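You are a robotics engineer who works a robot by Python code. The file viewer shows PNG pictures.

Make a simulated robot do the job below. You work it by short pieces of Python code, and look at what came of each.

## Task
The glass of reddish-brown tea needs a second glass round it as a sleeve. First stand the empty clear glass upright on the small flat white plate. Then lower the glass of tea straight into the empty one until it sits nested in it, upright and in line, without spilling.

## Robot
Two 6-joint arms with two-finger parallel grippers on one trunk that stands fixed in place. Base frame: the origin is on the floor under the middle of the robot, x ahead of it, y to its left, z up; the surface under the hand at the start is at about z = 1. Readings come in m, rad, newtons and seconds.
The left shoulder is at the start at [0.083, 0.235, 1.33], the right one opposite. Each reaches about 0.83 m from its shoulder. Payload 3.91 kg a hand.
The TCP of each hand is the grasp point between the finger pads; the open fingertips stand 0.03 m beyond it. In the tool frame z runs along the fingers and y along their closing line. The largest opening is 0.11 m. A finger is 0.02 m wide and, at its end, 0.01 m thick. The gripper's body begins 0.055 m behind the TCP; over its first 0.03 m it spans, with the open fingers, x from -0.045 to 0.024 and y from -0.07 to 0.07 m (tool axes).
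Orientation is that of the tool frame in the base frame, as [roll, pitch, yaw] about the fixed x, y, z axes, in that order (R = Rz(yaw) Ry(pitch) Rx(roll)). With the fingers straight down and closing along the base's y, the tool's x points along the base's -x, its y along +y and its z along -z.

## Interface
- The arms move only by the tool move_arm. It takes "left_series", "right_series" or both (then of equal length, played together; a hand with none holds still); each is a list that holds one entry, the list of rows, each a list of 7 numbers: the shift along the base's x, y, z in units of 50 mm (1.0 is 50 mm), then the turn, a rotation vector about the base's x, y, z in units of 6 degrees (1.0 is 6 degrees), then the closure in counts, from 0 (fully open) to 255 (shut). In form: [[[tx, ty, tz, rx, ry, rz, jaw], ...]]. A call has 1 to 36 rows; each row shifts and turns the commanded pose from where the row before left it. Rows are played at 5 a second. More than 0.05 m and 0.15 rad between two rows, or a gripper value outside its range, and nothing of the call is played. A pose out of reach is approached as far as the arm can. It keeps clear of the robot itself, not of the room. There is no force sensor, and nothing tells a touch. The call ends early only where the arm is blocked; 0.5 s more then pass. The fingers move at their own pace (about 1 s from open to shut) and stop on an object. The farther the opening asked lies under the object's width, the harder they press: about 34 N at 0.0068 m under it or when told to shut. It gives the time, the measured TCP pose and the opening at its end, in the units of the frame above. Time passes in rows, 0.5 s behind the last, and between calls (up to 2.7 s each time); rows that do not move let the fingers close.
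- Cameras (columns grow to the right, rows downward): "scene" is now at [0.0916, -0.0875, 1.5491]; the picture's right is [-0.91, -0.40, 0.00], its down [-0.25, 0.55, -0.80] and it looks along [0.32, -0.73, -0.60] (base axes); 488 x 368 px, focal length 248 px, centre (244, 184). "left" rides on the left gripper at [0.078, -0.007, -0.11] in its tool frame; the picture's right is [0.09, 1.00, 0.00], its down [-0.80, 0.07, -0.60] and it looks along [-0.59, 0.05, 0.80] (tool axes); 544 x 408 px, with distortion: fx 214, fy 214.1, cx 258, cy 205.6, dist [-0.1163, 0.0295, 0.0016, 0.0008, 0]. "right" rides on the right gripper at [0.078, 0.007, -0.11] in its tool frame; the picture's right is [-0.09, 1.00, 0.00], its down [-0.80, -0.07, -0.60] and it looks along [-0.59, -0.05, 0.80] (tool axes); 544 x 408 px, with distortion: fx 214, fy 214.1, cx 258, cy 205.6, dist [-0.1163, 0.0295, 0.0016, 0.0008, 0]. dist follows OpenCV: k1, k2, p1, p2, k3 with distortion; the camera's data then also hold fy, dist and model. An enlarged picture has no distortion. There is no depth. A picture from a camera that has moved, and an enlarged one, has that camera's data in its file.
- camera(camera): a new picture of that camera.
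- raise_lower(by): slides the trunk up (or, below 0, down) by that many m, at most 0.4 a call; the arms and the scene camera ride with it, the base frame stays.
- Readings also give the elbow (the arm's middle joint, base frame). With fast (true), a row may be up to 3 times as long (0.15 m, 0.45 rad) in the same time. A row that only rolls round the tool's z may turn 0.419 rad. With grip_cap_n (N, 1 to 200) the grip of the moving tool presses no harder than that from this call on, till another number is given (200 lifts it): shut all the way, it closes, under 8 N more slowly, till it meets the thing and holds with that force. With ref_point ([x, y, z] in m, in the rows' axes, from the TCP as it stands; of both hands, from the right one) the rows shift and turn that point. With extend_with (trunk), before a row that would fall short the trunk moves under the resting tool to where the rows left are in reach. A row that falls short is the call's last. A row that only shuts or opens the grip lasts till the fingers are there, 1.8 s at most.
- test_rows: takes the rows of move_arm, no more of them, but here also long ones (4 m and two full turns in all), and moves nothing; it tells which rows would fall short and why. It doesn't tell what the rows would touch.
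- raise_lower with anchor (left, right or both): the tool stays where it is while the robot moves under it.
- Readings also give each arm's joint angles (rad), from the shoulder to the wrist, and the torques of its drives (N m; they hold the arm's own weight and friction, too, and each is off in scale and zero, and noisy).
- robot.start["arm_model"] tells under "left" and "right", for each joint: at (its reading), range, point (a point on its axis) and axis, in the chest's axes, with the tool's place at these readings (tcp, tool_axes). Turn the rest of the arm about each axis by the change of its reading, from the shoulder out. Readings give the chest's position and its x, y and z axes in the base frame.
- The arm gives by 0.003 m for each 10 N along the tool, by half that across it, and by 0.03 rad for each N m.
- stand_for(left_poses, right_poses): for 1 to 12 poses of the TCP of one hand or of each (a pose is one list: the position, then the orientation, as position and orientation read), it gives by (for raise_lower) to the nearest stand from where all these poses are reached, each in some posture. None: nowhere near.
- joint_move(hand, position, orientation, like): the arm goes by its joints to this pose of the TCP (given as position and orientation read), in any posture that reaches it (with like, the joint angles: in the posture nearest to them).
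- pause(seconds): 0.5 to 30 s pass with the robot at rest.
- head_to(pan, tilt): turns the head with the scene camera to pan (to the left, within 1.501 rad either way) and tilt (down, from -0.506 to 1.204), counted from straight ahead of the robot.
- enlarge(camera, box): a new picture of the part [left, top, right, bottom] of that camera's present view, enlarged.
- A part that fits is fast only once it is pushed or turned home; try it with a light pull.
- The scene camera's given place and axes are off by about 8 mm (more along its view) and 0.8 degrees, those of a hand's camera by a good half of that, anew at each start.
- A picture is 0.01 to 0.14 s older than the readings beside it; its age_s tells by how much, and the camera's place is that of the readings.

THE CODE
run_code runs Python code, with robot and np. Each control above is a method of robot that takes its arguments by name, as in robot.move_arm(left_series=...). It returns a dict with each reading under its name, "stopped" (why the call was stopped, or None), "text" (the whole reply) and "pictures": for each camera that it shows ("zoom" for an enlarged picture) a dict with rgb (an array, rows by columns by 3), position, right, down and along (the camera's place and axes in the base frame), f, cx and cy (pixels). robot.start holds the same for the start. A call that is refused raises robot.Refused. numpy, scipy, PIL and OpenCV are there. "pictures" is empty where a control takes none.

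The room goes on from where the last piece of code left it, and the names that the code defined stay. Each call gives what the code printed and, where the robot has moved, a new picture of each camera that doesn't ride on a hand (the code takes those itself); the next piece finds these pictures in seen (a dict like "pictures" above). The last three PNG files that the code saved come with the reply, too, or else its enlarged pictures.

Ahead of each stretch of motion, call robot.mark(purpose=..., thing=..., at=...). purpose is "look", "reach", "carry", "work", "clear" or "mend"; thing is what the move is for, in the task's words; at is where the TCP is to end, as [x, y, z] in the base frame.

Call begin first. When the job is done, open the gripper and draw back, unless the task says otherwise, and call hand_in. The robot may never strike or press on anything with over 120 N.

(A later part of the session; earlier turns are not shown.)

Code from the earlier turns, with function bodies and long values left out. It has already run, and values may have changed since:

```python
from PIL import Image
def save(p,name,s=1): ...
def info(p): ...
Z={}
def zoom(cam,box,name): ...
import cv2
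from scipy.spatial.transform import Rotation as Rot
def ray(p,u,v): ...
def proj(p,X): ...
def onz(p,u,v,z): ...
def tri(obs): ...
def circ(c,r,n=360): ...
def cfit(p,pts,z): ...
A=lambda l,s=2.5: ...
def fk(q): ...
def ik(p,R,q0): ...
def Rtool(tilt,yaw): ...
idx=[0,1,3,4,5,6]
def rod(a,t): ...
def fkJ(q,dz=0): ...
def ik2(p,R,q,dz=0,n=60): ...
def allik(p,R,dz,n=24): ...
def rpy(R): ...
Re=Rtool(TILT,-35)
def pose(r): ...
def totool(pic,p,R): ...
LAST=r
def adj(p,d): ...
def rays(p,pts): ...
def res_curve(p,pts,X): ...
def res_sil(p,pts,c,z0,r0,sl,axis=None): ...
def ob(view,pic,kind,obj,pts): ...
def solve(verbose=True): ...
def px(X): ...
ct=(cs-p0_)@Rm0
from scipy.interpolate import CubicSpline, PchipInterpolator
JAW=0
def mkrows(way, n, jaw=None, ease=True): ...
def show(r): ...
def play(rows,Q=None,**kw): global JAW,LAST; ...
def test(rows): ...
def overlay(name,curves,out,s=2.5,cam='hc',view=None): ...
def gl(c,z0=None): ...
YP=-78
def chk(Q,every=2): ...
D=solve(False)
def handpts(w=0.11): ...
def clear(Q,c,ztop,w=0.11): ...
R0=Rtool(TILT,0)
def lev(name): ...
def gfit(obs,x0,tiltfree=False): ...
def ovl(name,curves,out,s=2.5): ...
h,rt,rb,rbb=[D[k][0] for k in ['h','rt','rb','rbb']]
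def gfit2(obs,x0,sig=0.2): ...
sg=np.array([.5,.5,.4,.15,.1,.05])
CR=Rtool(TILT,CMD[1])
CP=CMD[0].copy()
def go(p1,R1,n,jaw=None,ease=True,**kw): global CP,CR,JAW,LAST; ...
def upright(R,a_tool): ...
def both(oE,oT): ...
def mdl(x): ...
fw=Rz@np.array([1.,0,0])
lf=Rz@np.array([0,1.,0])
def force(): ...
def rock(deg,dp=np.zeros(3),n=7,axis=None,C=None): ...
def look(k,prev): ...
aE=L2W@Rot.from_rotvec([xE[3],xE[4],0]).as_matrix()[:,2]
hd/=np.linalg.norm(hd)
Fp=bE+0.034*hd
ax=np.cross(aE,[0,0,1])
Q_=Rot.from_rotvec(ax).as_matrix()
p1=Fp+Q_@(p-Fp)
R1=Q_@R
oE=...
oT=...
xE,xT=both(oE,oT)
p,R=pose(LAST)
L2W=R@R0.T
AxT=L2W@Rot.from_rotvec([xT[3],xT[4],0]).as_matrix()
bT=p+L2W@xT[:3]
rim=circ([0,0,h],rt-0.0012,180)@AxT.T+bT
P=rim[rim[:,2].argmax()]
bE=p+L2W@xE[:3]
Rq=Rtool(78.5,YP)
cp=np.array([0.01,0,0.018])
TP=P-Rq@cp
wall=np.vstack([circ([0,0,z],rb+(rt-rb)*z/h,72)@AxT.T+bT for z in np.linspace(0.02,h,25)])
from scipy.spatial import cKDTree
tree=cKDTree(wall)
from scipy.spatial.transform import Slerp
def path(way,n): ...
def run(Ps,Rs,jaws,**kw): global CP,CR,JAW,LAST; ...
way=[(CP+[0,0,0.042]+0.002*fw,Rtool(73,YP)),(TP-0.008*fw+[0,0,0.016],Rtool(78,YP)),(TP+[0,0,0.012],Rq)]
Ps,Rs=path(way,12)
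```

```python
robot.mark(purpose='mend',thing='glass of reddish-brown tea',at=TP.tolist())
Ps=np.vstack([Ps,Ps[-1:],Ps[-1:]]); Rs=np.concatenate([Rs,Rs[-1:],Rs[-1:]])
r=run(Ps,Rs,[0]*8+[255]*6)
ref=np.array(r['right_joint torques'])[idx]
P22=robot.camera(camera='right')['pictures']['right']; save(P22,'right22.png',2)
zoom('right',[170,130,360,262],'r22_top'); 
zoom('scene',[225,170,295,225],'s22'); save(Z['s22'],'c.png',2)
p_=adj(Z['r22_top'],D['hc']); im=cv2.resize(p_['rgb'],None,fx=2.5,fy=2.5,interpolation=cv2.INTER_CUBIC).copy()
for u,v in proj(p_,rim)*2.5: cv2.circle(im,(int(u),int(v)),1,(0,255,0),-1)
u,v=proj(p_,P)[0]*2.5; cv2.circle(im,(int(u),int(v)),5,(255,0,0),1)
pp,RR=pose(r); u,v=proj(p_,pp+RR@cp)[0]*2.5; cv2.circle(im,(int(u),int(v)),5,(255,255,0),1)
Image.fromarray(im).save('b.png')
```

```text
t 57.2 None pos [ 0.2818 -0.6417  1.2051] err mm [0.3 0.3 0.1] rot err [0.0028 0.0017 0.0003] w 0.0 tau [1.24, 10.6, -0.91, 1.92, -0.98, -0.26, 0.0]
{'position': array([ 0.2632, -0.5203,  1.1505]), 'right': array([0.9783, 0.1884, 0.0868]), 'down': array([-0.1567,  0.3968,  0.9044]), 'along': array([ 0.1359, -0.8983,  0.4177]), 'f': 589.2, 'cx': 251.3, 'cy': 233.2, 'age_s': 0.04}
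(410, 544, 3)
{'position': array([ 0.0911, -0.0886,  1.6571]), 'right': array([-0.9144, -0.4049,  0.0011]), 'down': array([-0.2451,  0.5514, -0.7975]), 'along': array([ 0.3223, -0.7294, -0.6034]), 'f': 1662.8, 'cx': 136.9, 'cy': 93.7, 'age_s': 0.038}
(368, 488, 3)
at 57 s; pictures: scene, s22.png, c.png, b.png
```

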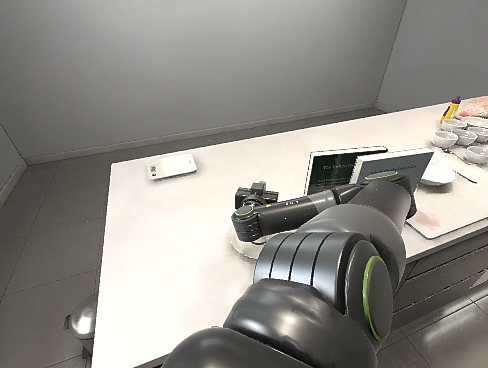

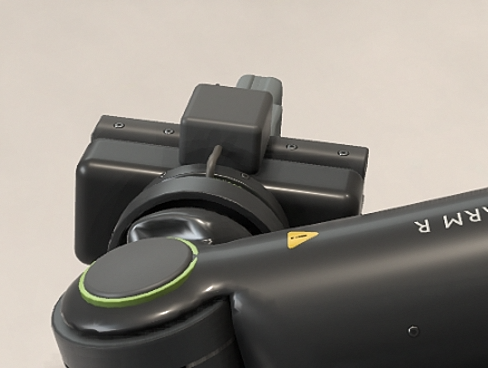

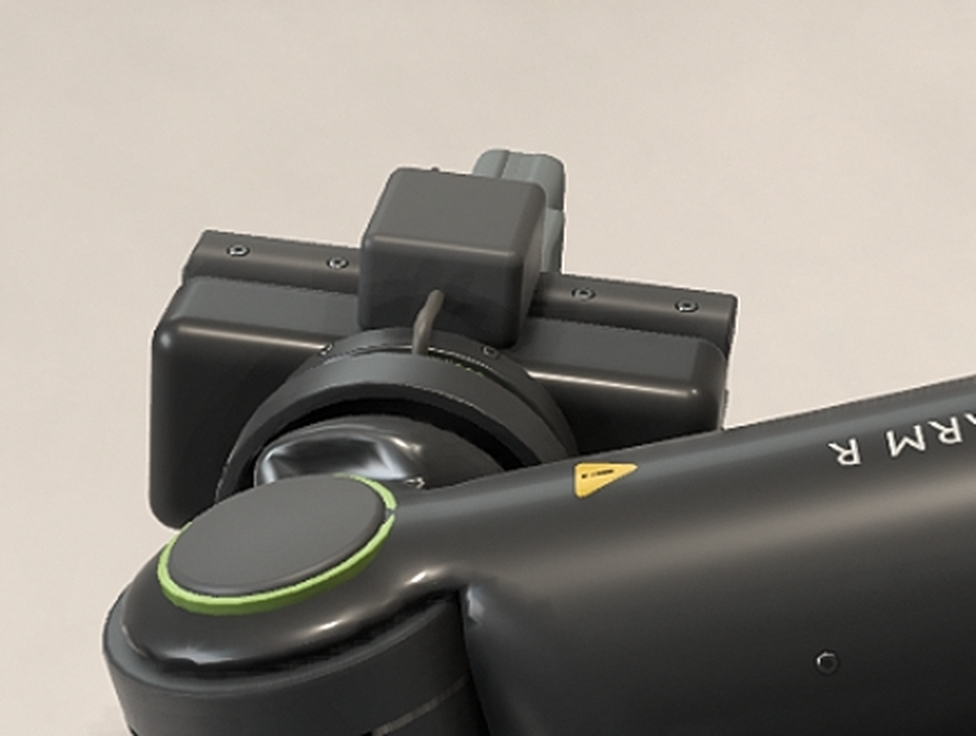

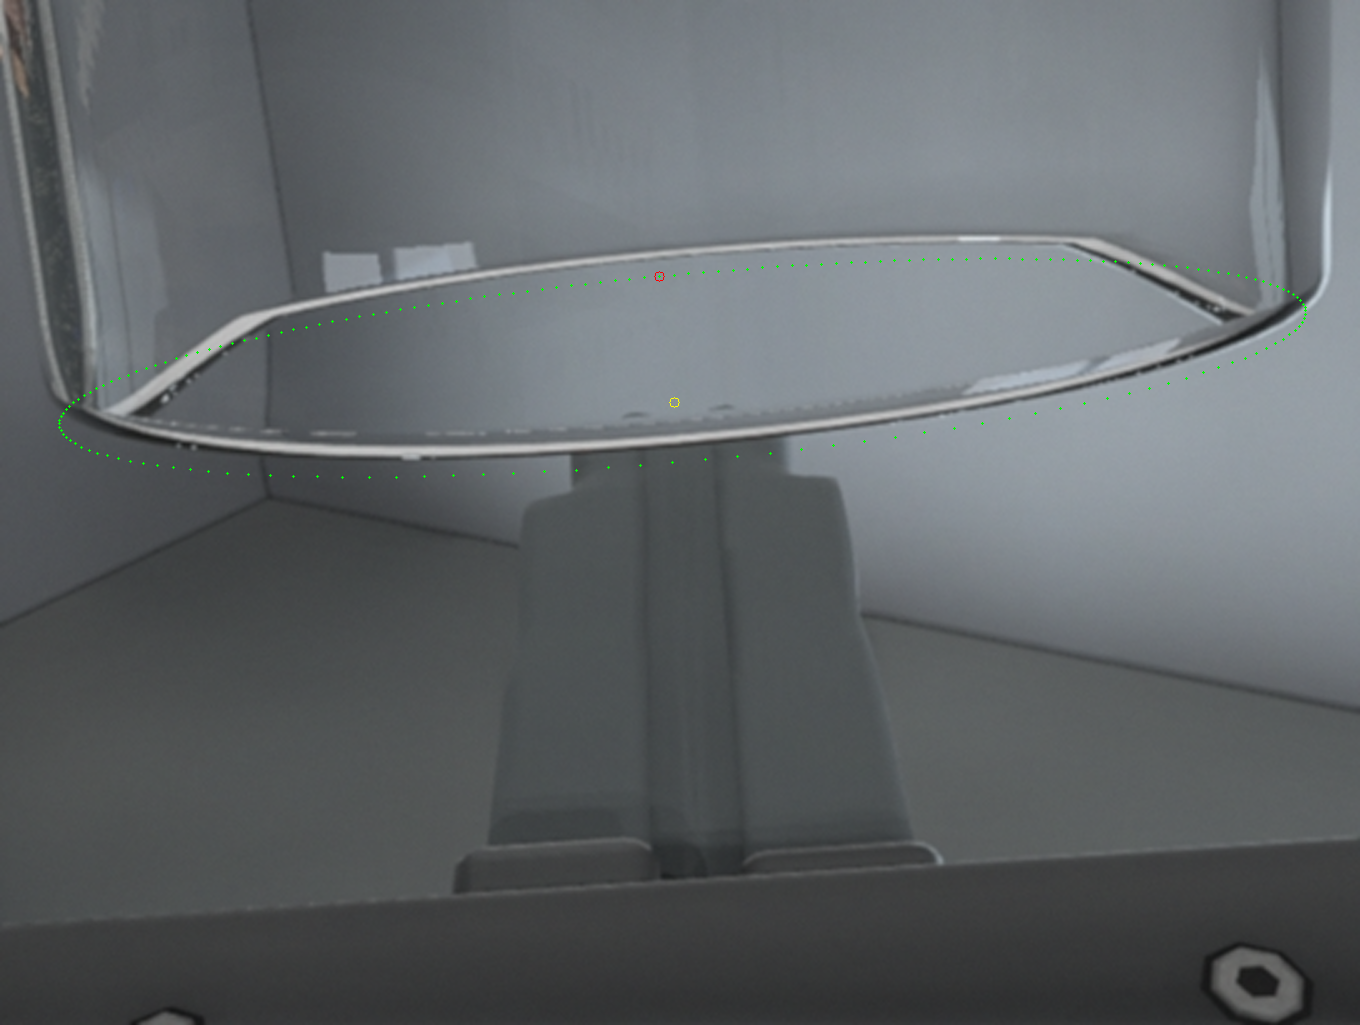

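```python
r=go(TP+[0,0,-0.001-0.006]+0.003*fw,CR,9); force()
P23=robot.camera(camera='right')['pictures']['right']
Image.fromarray(np.hstack([P22['rgb'][:280,80:460],P23['rgb'][:280,80:460]])).resize((1520,560),Image.LANCZOS).save('cmp.png')
```

```text
t 59.4 None pos [ 0.2826 -0.6437  1.1922] err mm [0.5 1.2 6.2] rot err [-0.0125 -0.0035  0.0023] w 0.0 tau [-1.4, 5.41, -0.89, 1.66, 1.9, 0.76, -0.01]
force on hand (fwd,left,up) 4.0 -1.4 15.3
at 59 s; pictures: scene, cmp.png
```

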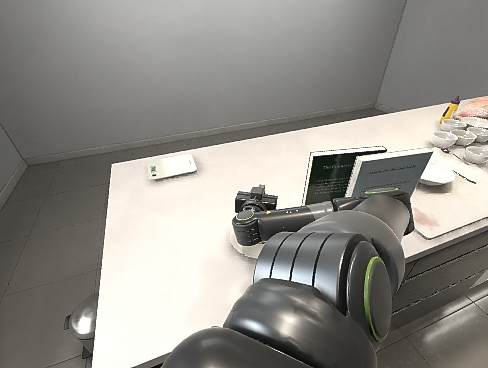

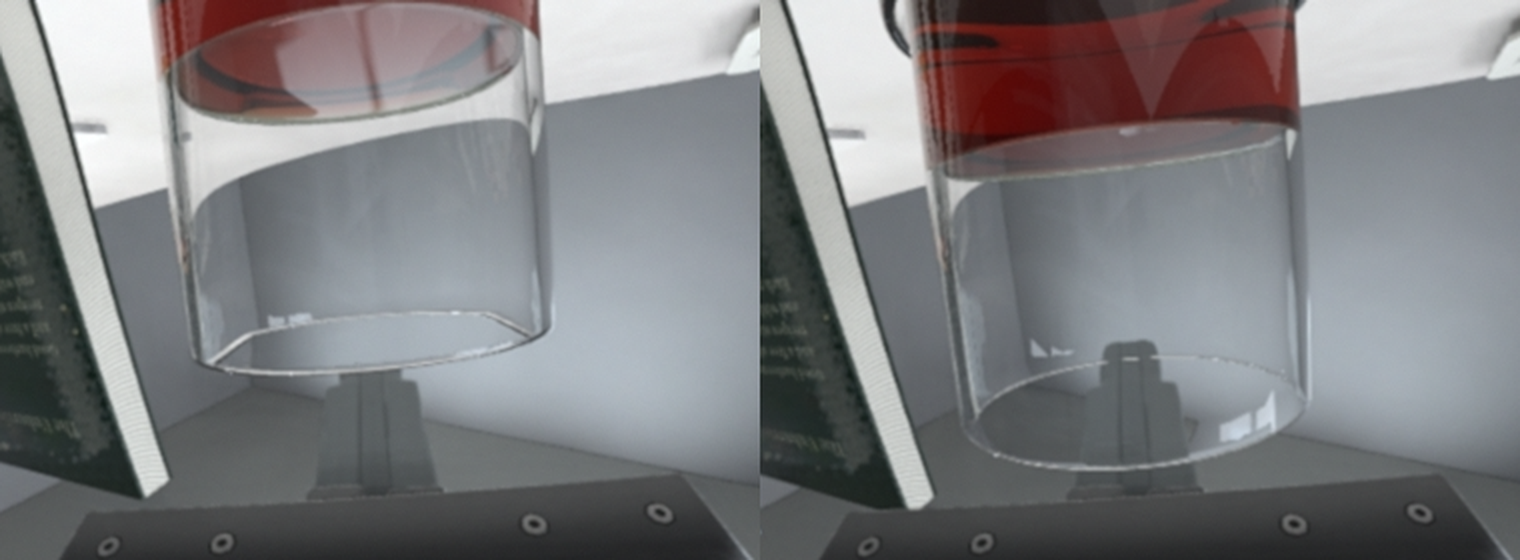

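```python
r=go(CP+[0,0,-0.004]+0.004*fw,CR,5); force()
P24=robot.camera(camera='right')['pictures']['right']
def cmp2(a,b): Image.fromarray(np.hstack([a['rgb'][:280,80:460],b['rgb'][:280,80:460]])).resize((1520,560),Image.LANCZOS).save('cmp.png')
cmp2(P23,P24)
```

```text
t 60.4 None pos [ 0.2843 -0.6456  1.1909] err mm [1.4 3.2 8.9] rot err [-0.0182 -0.0056  0.0002] w 0.0 tau [-3.17, 3.99, -0.79, 0.81, 3.02, 1.02, 0.04]
force on hand (fwd,left,up) 3.0 -1.2 21.5
at 60 s; pictures: scene, cmp.png
```

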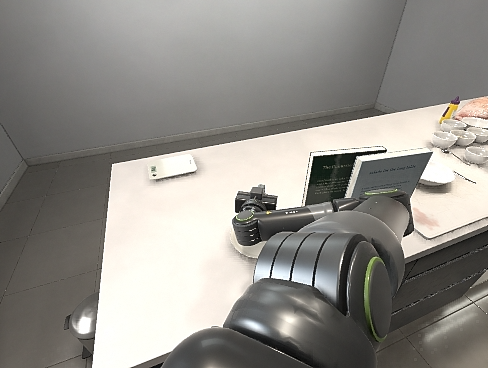

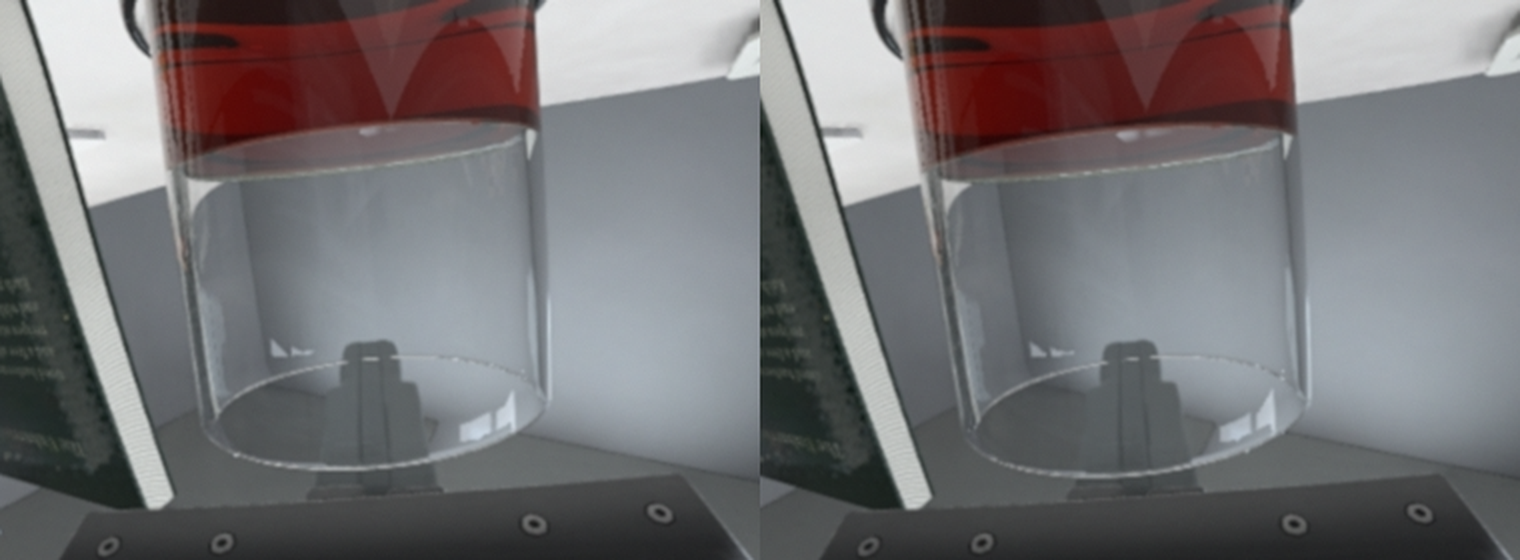

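```python
def force2():
    q=np.array(LAST['right_joint angles']); _,R,_,J=fkJ(q,0.109); tau=np.array(LAST['right_joint torques'])[idx]
    Jc=J[:3]+np.cross(J[3:].T,R@cp).T
    F=np.linalg.lstsq((Jc.T)/sg[:,None],-(tau-ref)/sg,rcond=None)[0]; print('force at fingertip (fwd,left,up)',round(F@fw,1),round(F@lf,1),round(F[2],1),'res',((tau-ref)+Jc.T@F).round(2)); return F
force2()
r=go(CP+[0,0,-0.005]+0.0025*fw,CR,5); force2()
P25=robot.camera(camera='right')['pictures']['right']; cmp2(P24,P25)
```

```text
force at fingertip (fwd,left,up) 2.3 -1.0 20.1 res [-0.68  0.57  0.13  0.02  0.02  0.03]
t 61.5 None pos [ 0.2838 -0.6463  1.19  ] err mm [ 0.3  5.  13. ] rot err [-0.0314 -0.0109  0.0039] w 0.0 tau [-5.76, -0.39, -0.91, -1.07, 5.49, 1.32, -0.05]
force at fingertip (fwd,left,up) 1.3 0.5 32.2 res [-0.25  0.56  0.12  0.07  0.01 -0.04]
at 62 s; pictures: scene, cmp.png
```

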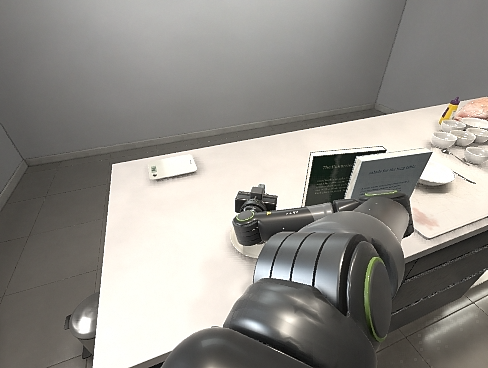

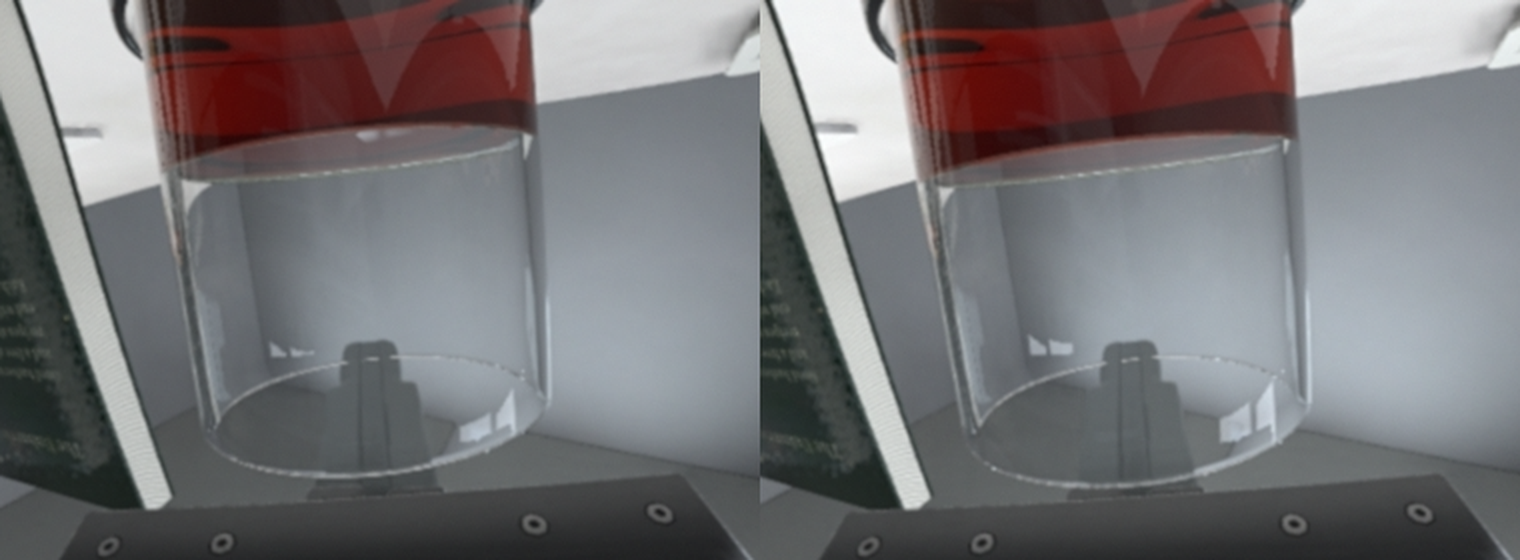

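```python
p22=np.array([0.2818,-0.6417,1.2051]); R22=Rot.from_rotvec([0.0028,0.0017,0.0003]).as_matrix()@Rq
s=totool(adj(Z['s22'],D['sc']),p22,R22)
def onplane(s,u,v,i,val):
    d=ray(s,u,v); return s['position']+d*(val-s['position'][i])/d[i]
for nm,uv,x in [('box FL',(398,168),-0.045),('box FR',(546,186),-0.045),('box RL',(361,238),-0.045),('box RR',(526,262),-0.045),('tip',(520,152),-0.01),('rail FL',(204,231),-0.015),('rail FR',(738,296),-0.015)]:
    print(nm,onplane(s,uv[0]/2,uv[1]/2,0,x))
p3=np.array([0.6538,-0.5041,1.0798]); s3=totool(adj(Z['s3_hand'],D['sc']),p3,Re)
for nm,uv,x in [('box FL',(484,369),-0.045),('box FR',(660,311),-0.045),('tipL',(275,473),-0.01),('tipR',(853,273),-0.01)]:
    print(nm,onplane(s3,uv[0]/2.5,uv[1]/2.5,0,x))
zoom('scene',[235,180,285,218],'s25'); save(Z['s25'],'c.png',2)
```

```text
box FL [-0.045   0.0152 -0.0623]
box FR [-0.045  -0.0147 -0.0625]
box RL [-0.045   0.0164 -0.0955]
box RR [-0.045  -0.0156 -0.0971]
tip [-0.01    0.0016  0.0284]
rail FL [-0.015   0.0593 -0.041 ]
rail FR [-0.015  -0.0535 -0.0406]
box FL [-0.045   0.0141 -0.0648]
box FR [-0.045  -0.016  -0.0659]
tipL [-0.01    0.0548  0.0236]
tipR [-0.01   -0.056   0.0246]
{'position': array([ 0.0882, -0.0814,  1.6579]), 'right': array([-0.9143, -0.4049,  0.0012]), 'down': array([-0.2437,  0.5478, -0.8003]), 'along': array([ 0.3234, -0.7321, -0.5995]), 'f': 2406.6, 'cx': 89.1, 'cy': 38.7, 'age_s': 0.015}
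(368, 488, 3)
at 62 s; pictures: s25.png, c.png
```

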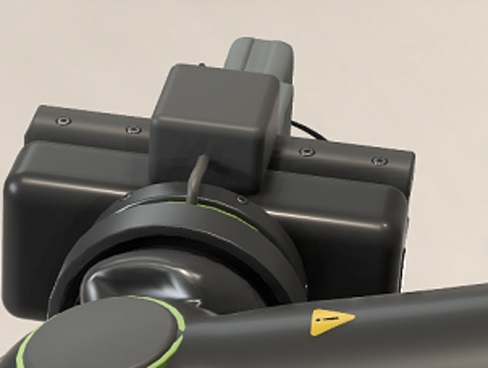

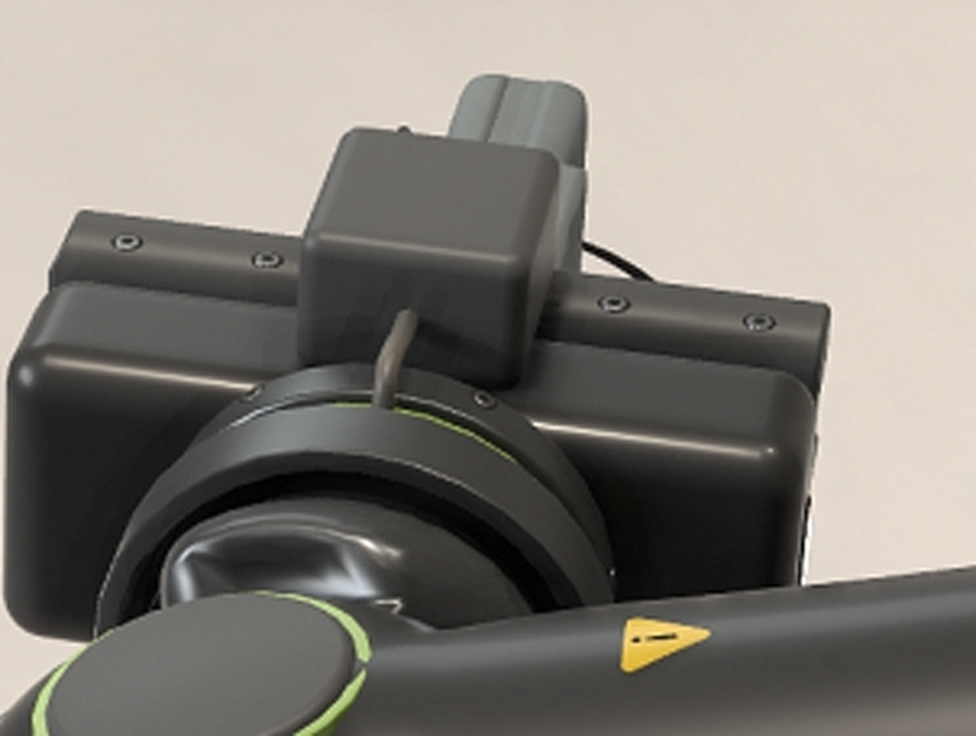

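```python
EC=np.array([0.2796,-0.6282,0]); 
def at(e,z,l=0): return EC+e*fw+l*lf+[0,0,z]
r=go(TP+[0,0,0.010],CR,5)
wallE=np.vstack([circ([EC[0],EC[1],1.006+z],rb+(rt-rb)*z/h,72) for z in np.linspace(0,h,25)])
tree=cKDTree(np.vstack([wall-[0,0,0.001],wallE]))
def handpts2(w):
    P=[]
    for s in (-1,1):
        for x in (-0.01,0,0.01):
            for y in (w/2,w/2+0.012):
                for z in np.linspace(-0.055,0.03,18): P.append((x,s*y,z))
    for x in (-0.024,0,0.024):
        for y in np.linspace(-0.07,0.07,29):
            for z in (-0.055,-0.07,-0.085): P.append((x,y,z))
    for y in np.linspace(-0.016,0.016,5): P.append((-0.045,y,-0.06))
    return np.vstack([P,ct])
way=[(at(-0.014,1.2035),Rtool(77,YP)),(at(-0.019,1.17),Rtool(75,YP)),(at(-0.017,1.12),Rtool(72,YP)),(at(-0.011,1.094),Rtool(70,YP))]
Ps,Rs=path(way,14)
for a,b in zip(Ps,Rs): print(a.round(3),round(tree.query(handpts2(0.11)@b.T+a)[0].min(),4),round(min(tree.query(handpts2(w)@b.T+a)[0].min() for w in (0,0.02,0.04,0.06,0.08)),4))
```

```text
t 63.0 None pos [ 0.2819 -0.642   1.2032] err mm [ 0.4 -0.   0.2] rot err [ 0.0037  0.0024 -0.0007] w 0.0 tau [1.21, 10.6, -0.89, 2.19, -0.98, -0.39, 0.02]
[ 0.281 -0.642  1.203] 0.0215 0.0106
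[ 0.281 -0.64   1.203] 0.022 0.0101
[ 0.28  -0.633  1.203] 0.0236 0.0087
[ 0.278 -0.623  1.203] 0.0229 0.0095
[ 0.277 -0.615  1.203] 0.0219 0.0105
[ 0.276 -0.612  1.197] 0.0179 0.005
[ 0.276 -0.61   1.179] 0.0152 0.0011
[ 0.276 -0.61   1.163] 0.0151 0.0007
[ 0.276 -0.61   1.147] 0.016 0.0011
[ 0.276 -0.611  1.132] 0.0153 0.0002
[ 0.276 -0.612  1.119] 0.015 0.0004
[ 0.276 -0.613  1.109] 0.0094 0.0007
[ 0.277 -0.615  1.101] 0.0073 0.0006
[ 0.277 -0.617  1.096] 0.0062 0.0005
[ 0.277 -0.617  1.094] 0.006 0.0007
at 63 s; pictures: scene
```

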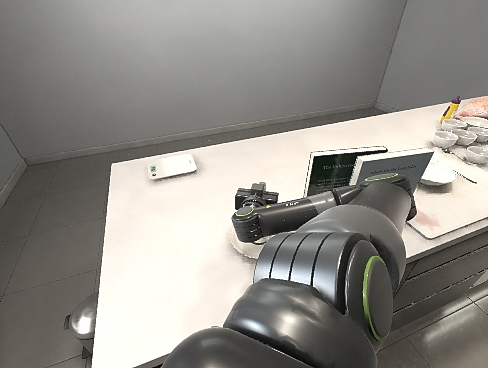

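```python
robot.mark(purpose='mend',thing='empty clear glass',at=at(-0.011,1.094).tolist())
r=go(at(-0.014,1.2035),Rtool(77,YP),6,jaw=0)
assert r['right_grip_width']>0.105
Ps,Rs=path(way[1:],11)
r=run(Ps,Rs,[0]*11)
ref=np.array(r['right_joint torques'])[idx]
zoom('right',[150,15,370,262],'r26_all'); save(Z['r26_all'],'a.png',2.5)
zoom('right',[170,150,360,262],'r26_top'); save(Z['r26_top'],'b.png',2.5)
zoom('scene',[230,182,290,228],'s26'); save(Z['s26'],'c.png',2)
```

```text
t 64.4 None pos [ 0.2762 -0.6145  1.2026] err mm [-0.5  0.  -0.9] rot err [0.0017 0.0012 0.0013] w 0.1102 tau [0.8, 10.23, -0.89, 2.76, -1.03, -0.31, -0.01]
t 67.0 None pos [ 0.2776 -0.6192  1.0921] err mm [ 0.3 -1.8 -1.9] rot err [-0.0059  0.0024 -0.0022] w 0.1102 tau [0.1, 9.51, -0.89, 3.75, -0.94, -0.1, 0.05]
{'position': array([ 0.256 , -0.4901,  1.0556]), 'right': array([0.9811, 0.1765, 0.079 ]), 'down': array([-0.1253,  0.2695,  0.9548]), 'along': array([ 0.1474, -0.9467,  0.2864]), 'f': 322.2, 'cx': 269.0, 'cy': 321.5, 'age_s': 0.047}
(410, 544, 3)
{'position': array([ 0.256 , -0.4901,  1.0556]), 'right': array([0.9811, 0.1765, 0.079 ]), 'down': array([-0.1253,  0.2695,  0.9548]), 'along': array([ 0.1474, -0.9467,  0.2864]), 'f': 593.4, 'cx': 251.3, 'cy': 203.9, 'age_s': 0.047}
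(410, 544, 3)
{'position': array([ 0.0908, -0.0881,  1.6572]), 'right': array([-0.9144, -0.4049,  0.001 ]), 'down': array([-0.2449,  0.5511, -0.7977]), 'along': array([ 0.3224, -0.7296, -0.6031]), 'f': 1988.1, 'cx': 116.0, 'cy': 16.0, 'age_s': 0.044}
(368, 488, 3)
at 67 s; pictures: scene, b.png, s26.png, c.png
```

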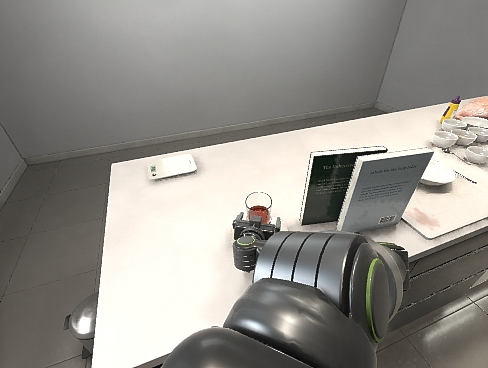

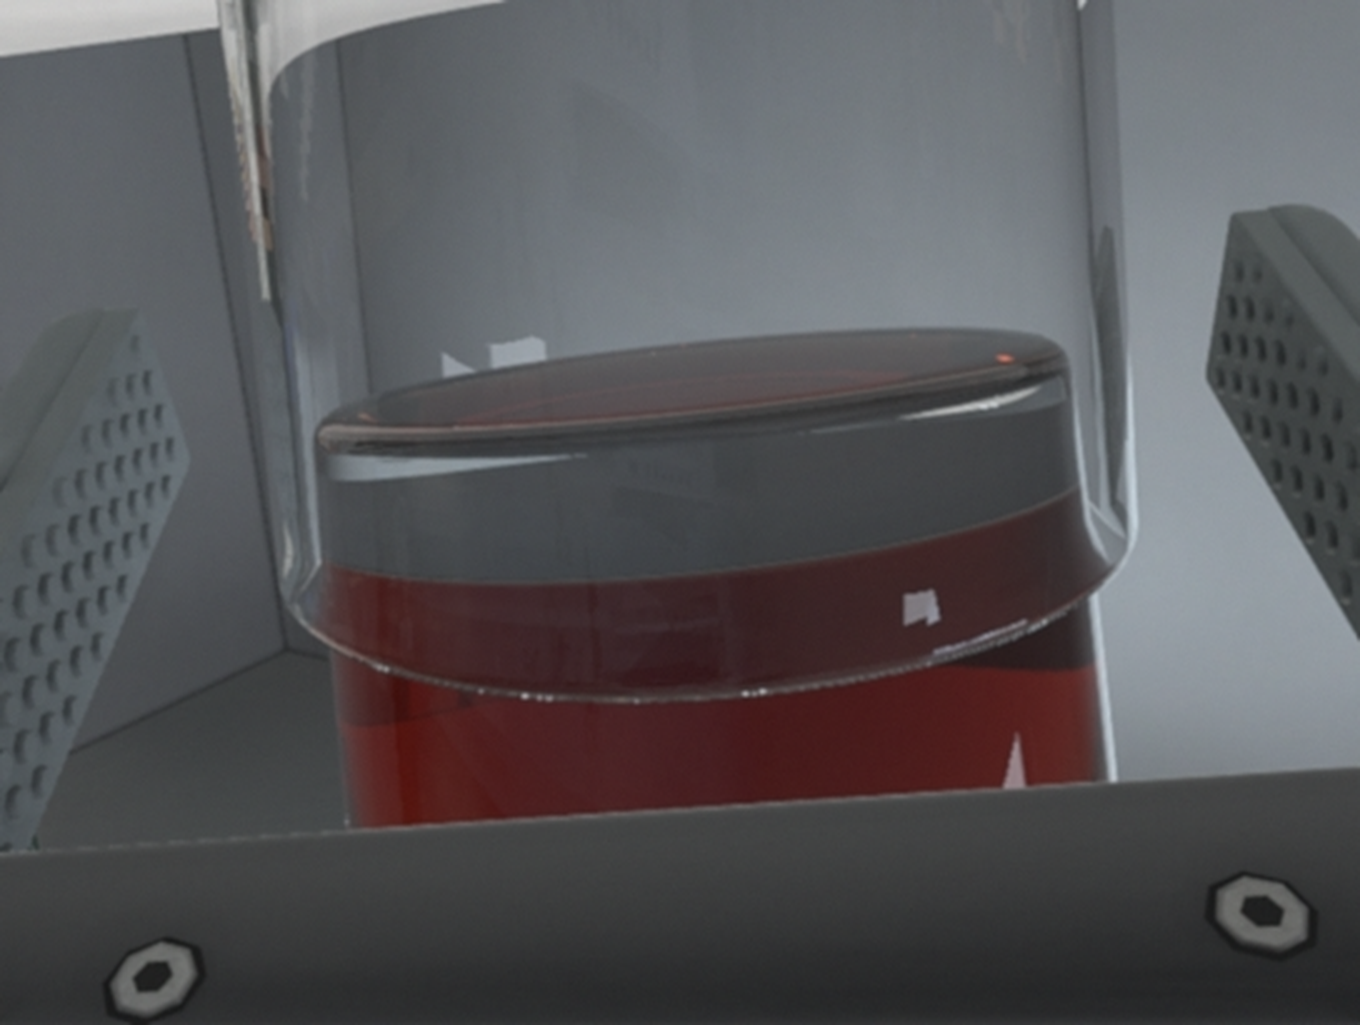

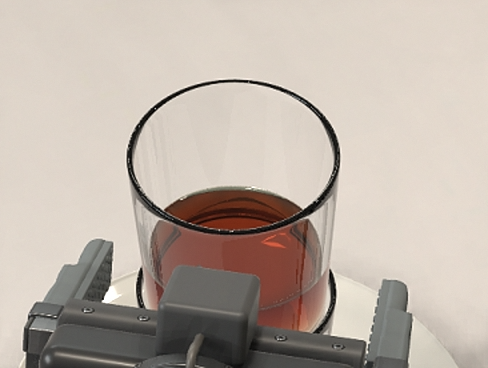

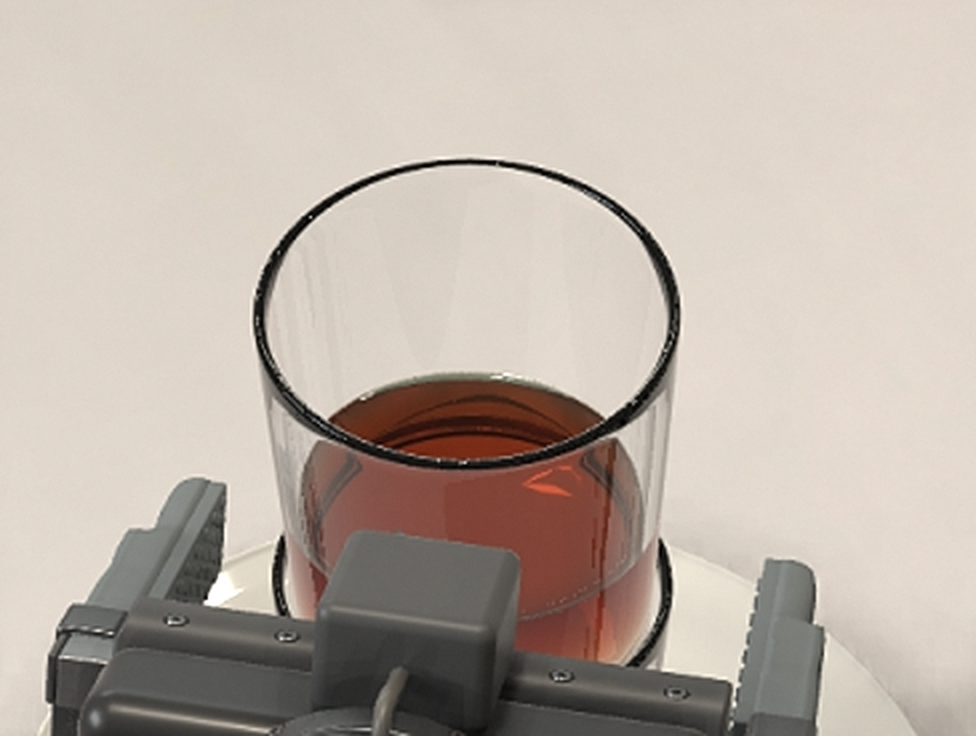

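```python
r=go(CP+0.001*fw,CR,1)
r=go(CP,CR,1,jaw=255); force()
def pitch(deg,dp,n=6):
    Q_=Rot.from_rotvec(lf*np.radians(deg)).as_matrix(); g=CR@np.array([0,0,0.009])
    return go(CP+g-Q_@g+dp,Q_@CR,n)
r=pitch(5,np.array([0,0,-0.0035])+0.001*fw,7); force()
def look2(k):
    zoom('right',[150,15,370,262],f'r{k}_all'); zoom('right',[170,150,360,262],f'r{k}_top'); zoom('scene',[230,182,290,228],f's{k}')
    save(Z[f'r{k}_all'],'a.png',2); save(Z[f'r{k}_top'],'b.png',2.5); save(Z[f's{k}'],'c.png',2)
look2(27)
```

```text
t 67.4 None pos [ 0.2781 -0.6193  1.0928] err mm [ 0.6 -0.9 -1.2] rot err [-0.0049  0.0023  0.0007] w 0.1102 tau [0.07, 10.01, -0.93, 3.76, -0.88, -0.16, 0.06]
t 68.9 None pos [ 0.2782 -0.6194  1.0932] err mm [ 0.7 -1.  -0.8] rot err [-0.001  -0.0015  0.0021] w 0.0791 tau [-0.72, 9.22, -0.9, 3.68, -0.79, -0.29, 0.05]
force on hand (fwd,left,up) 1.0 1.2 0.3
t 70.4 None pos [ 0.2764 -0.6188  1.0951] err mm [-1.4  0.9  3.9] rot err [-0.0204 -0.0075  0.0037] w 0.0791 tau [-1.67, 6.84, -0.9, 3.12, 0.96, 0.23, 0.13]
force on hand (fwd,left,up) 3.1 -0.4 8.8
{'position': array([ 0.2563, -0.4886,  1.0665]), 'right': array([0.9809, 0.176 , 0.0833]), 'down': array([-0.1185,  0.1998,  0.9726]), 'along': array([ 0.1546, -0.9638,  0.2168]), 'f': 322.2, 'cx': 269.0, 'cy': 321.5, 'age_s': 0.038}
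(410, 544, 3)
{'position': array([ 0.2563, -0.4886,  1.0665]), 'right': array([0.9809, 0.176 , 0.0833]), 'down': array([-0.1185,  0.1998,  0.9726]), 'along': array([ 0.1546, -0.9638,  0.2168]), 'f': 593.4, 'cx': 251.3, 'cy': 203.9, 'age_s': 0.038}
(410, 544, 3)
{'position': array([ 0.0901, -0.0867,  1.6574]), 'right': array([-0.9144, -0.4048,  0.001 ]), 'down': array([-0.2445,  0.5505, -0.7983]), 'along': array([ 0.3226, -0.7302, -0.6023]), 'f': 1988.1, 'cx': 116.0, 'cy': 16.0, 'age_s': 0.036}
(368, 488, 3)
at 70 s; pictures: scene, a.png, b.png, c.png
```

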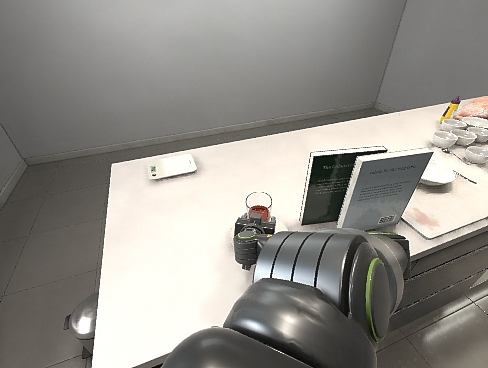

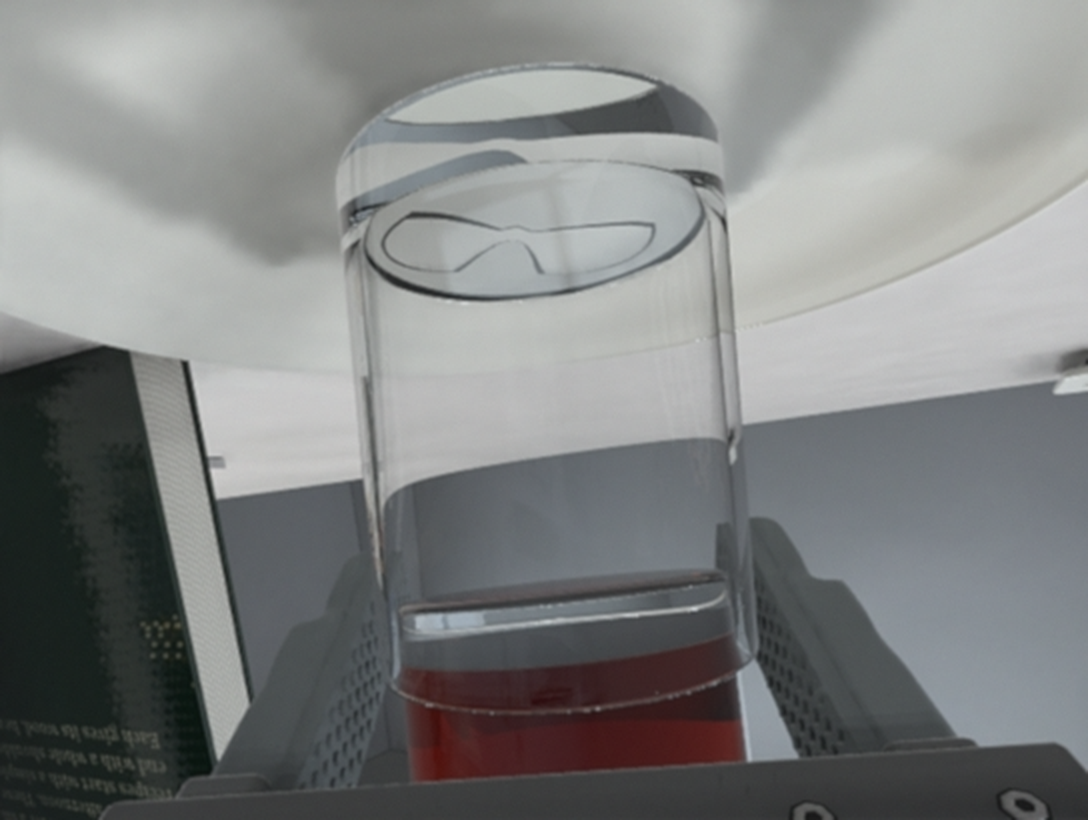

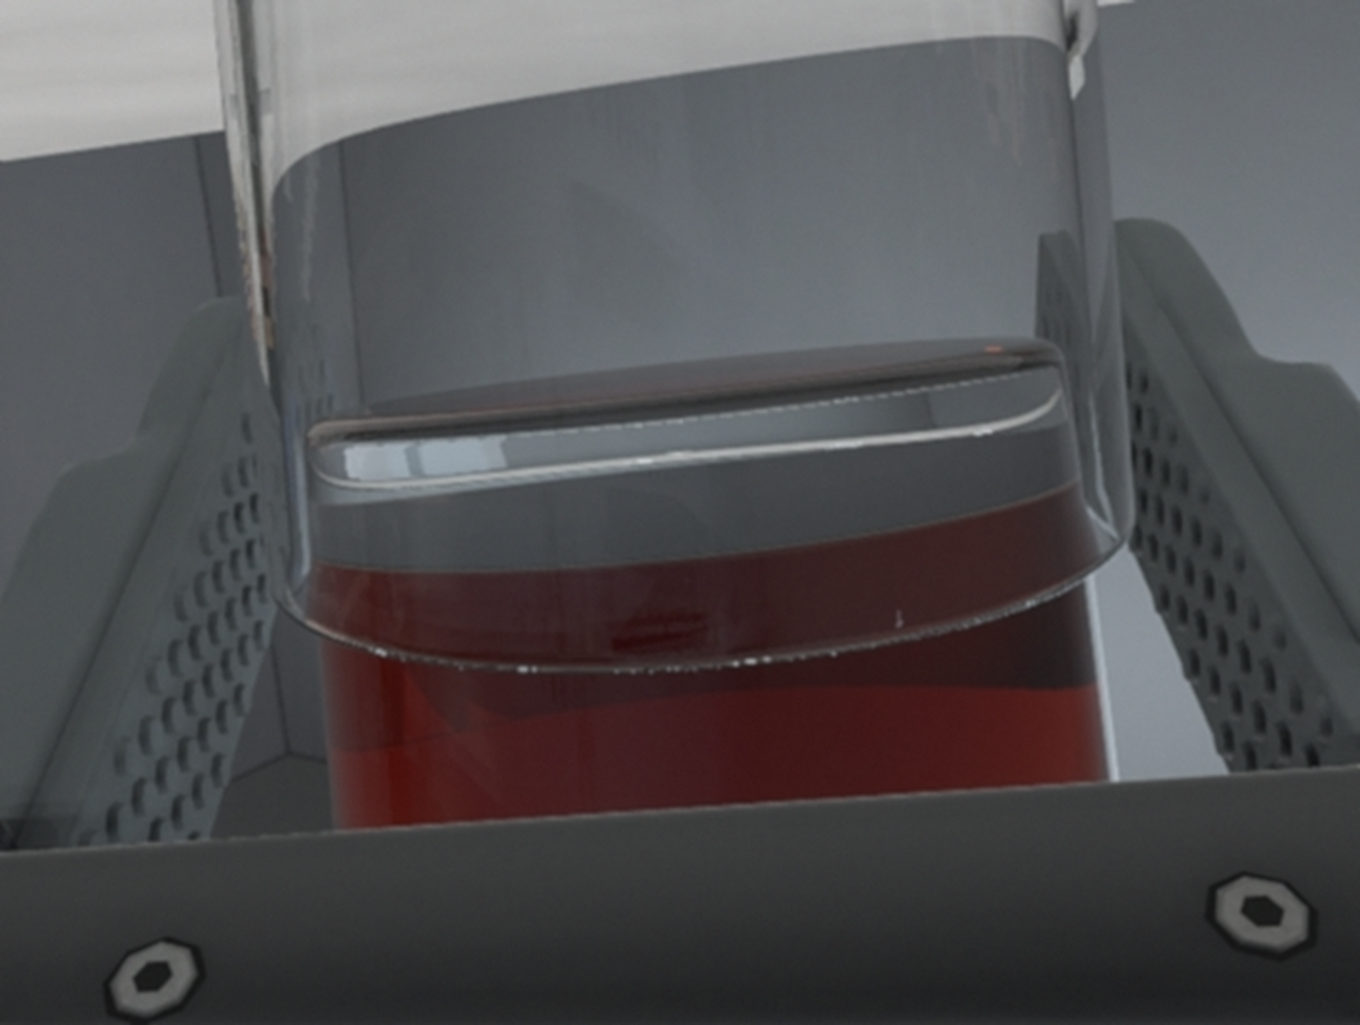

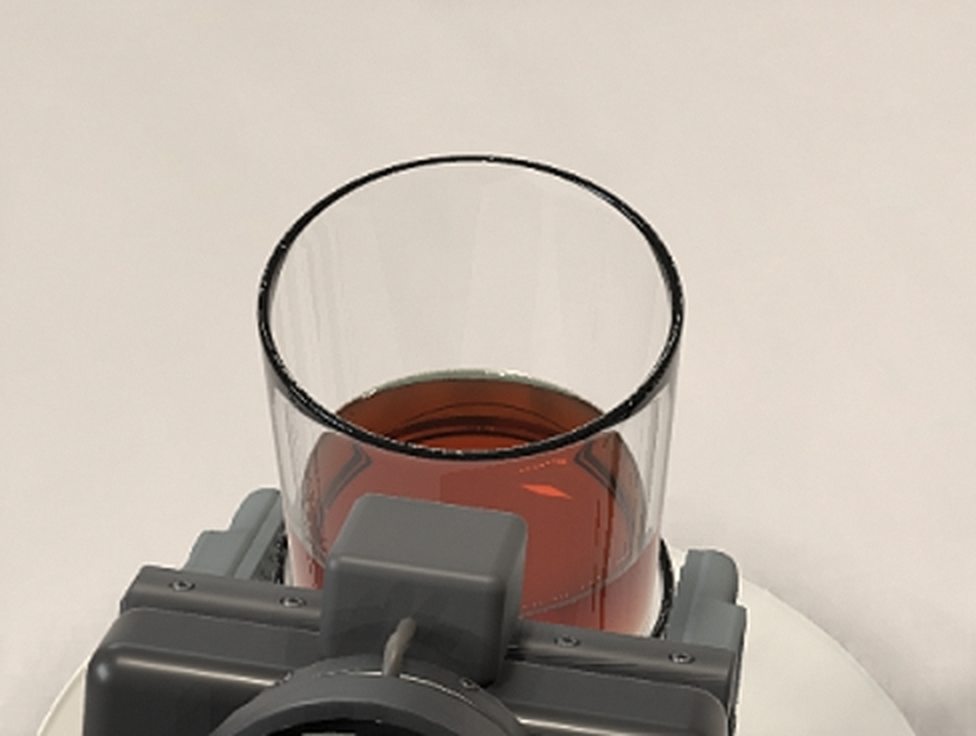

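```python
r=pitch(3,np.array([0,0,-0.0025])+0.001*fw,5); force()
look2(28)
```

```text
t 71.7 None pos [ 0.2768 -0.6185  1.0954] err mm [-1.2  2.4  6.3] rot err [-0.021  -0.0065 -0.0052] w 0.0791 tau [-1.82, 6.86, -0.9, 1.83, 1.55, 0.39, -0.09]
force on hand (fwd,left,up) -0.4 -0.9 13.4
{'position': array([ 0.2571, -0.4872,  1.0739]), 'right': array([0.9831, 0.1648, 0.0807]), 'down': array([-0.1061,  0.1517,  0.9827]), 'along': array([ 0.1498, -0.9746,  0.1665]), 'f': 322.2, 'cx': 269.0, 'cy': 321.5, 'age_s': 0.025}
(410, 544, 3)
{'position': array([ 0.2571, -0.4872,  1.0739]), 'right': array([0.9831, 0.1648, 0.0807]), 'down': array([-0.1061,  0.1517,  0.9827]), 'along': array([ 0.1498, -0.9746,  0.1665]), 'f': 593.4, 'cx': 251.3, 'cy': 203.9, 'age_s': 0.025}
(410, 544, 3)
{'position': array([ 0.0889, -0.0854,  1.6575]), 'right': array([-0.9144, -0.4048,  0.0007]), 'down': array([-0.244 ,  0.5498, -0.7989]), 'along': array([ 0.323 , -0.7307, -0.6015]), 'f': 1988.1, 'cx': 116.0, 'cy': 16.0, 'age_s': 0.022}
(368, 488, 3)
at 72 s; pictures: scene, a.png, b.png, c.png
```

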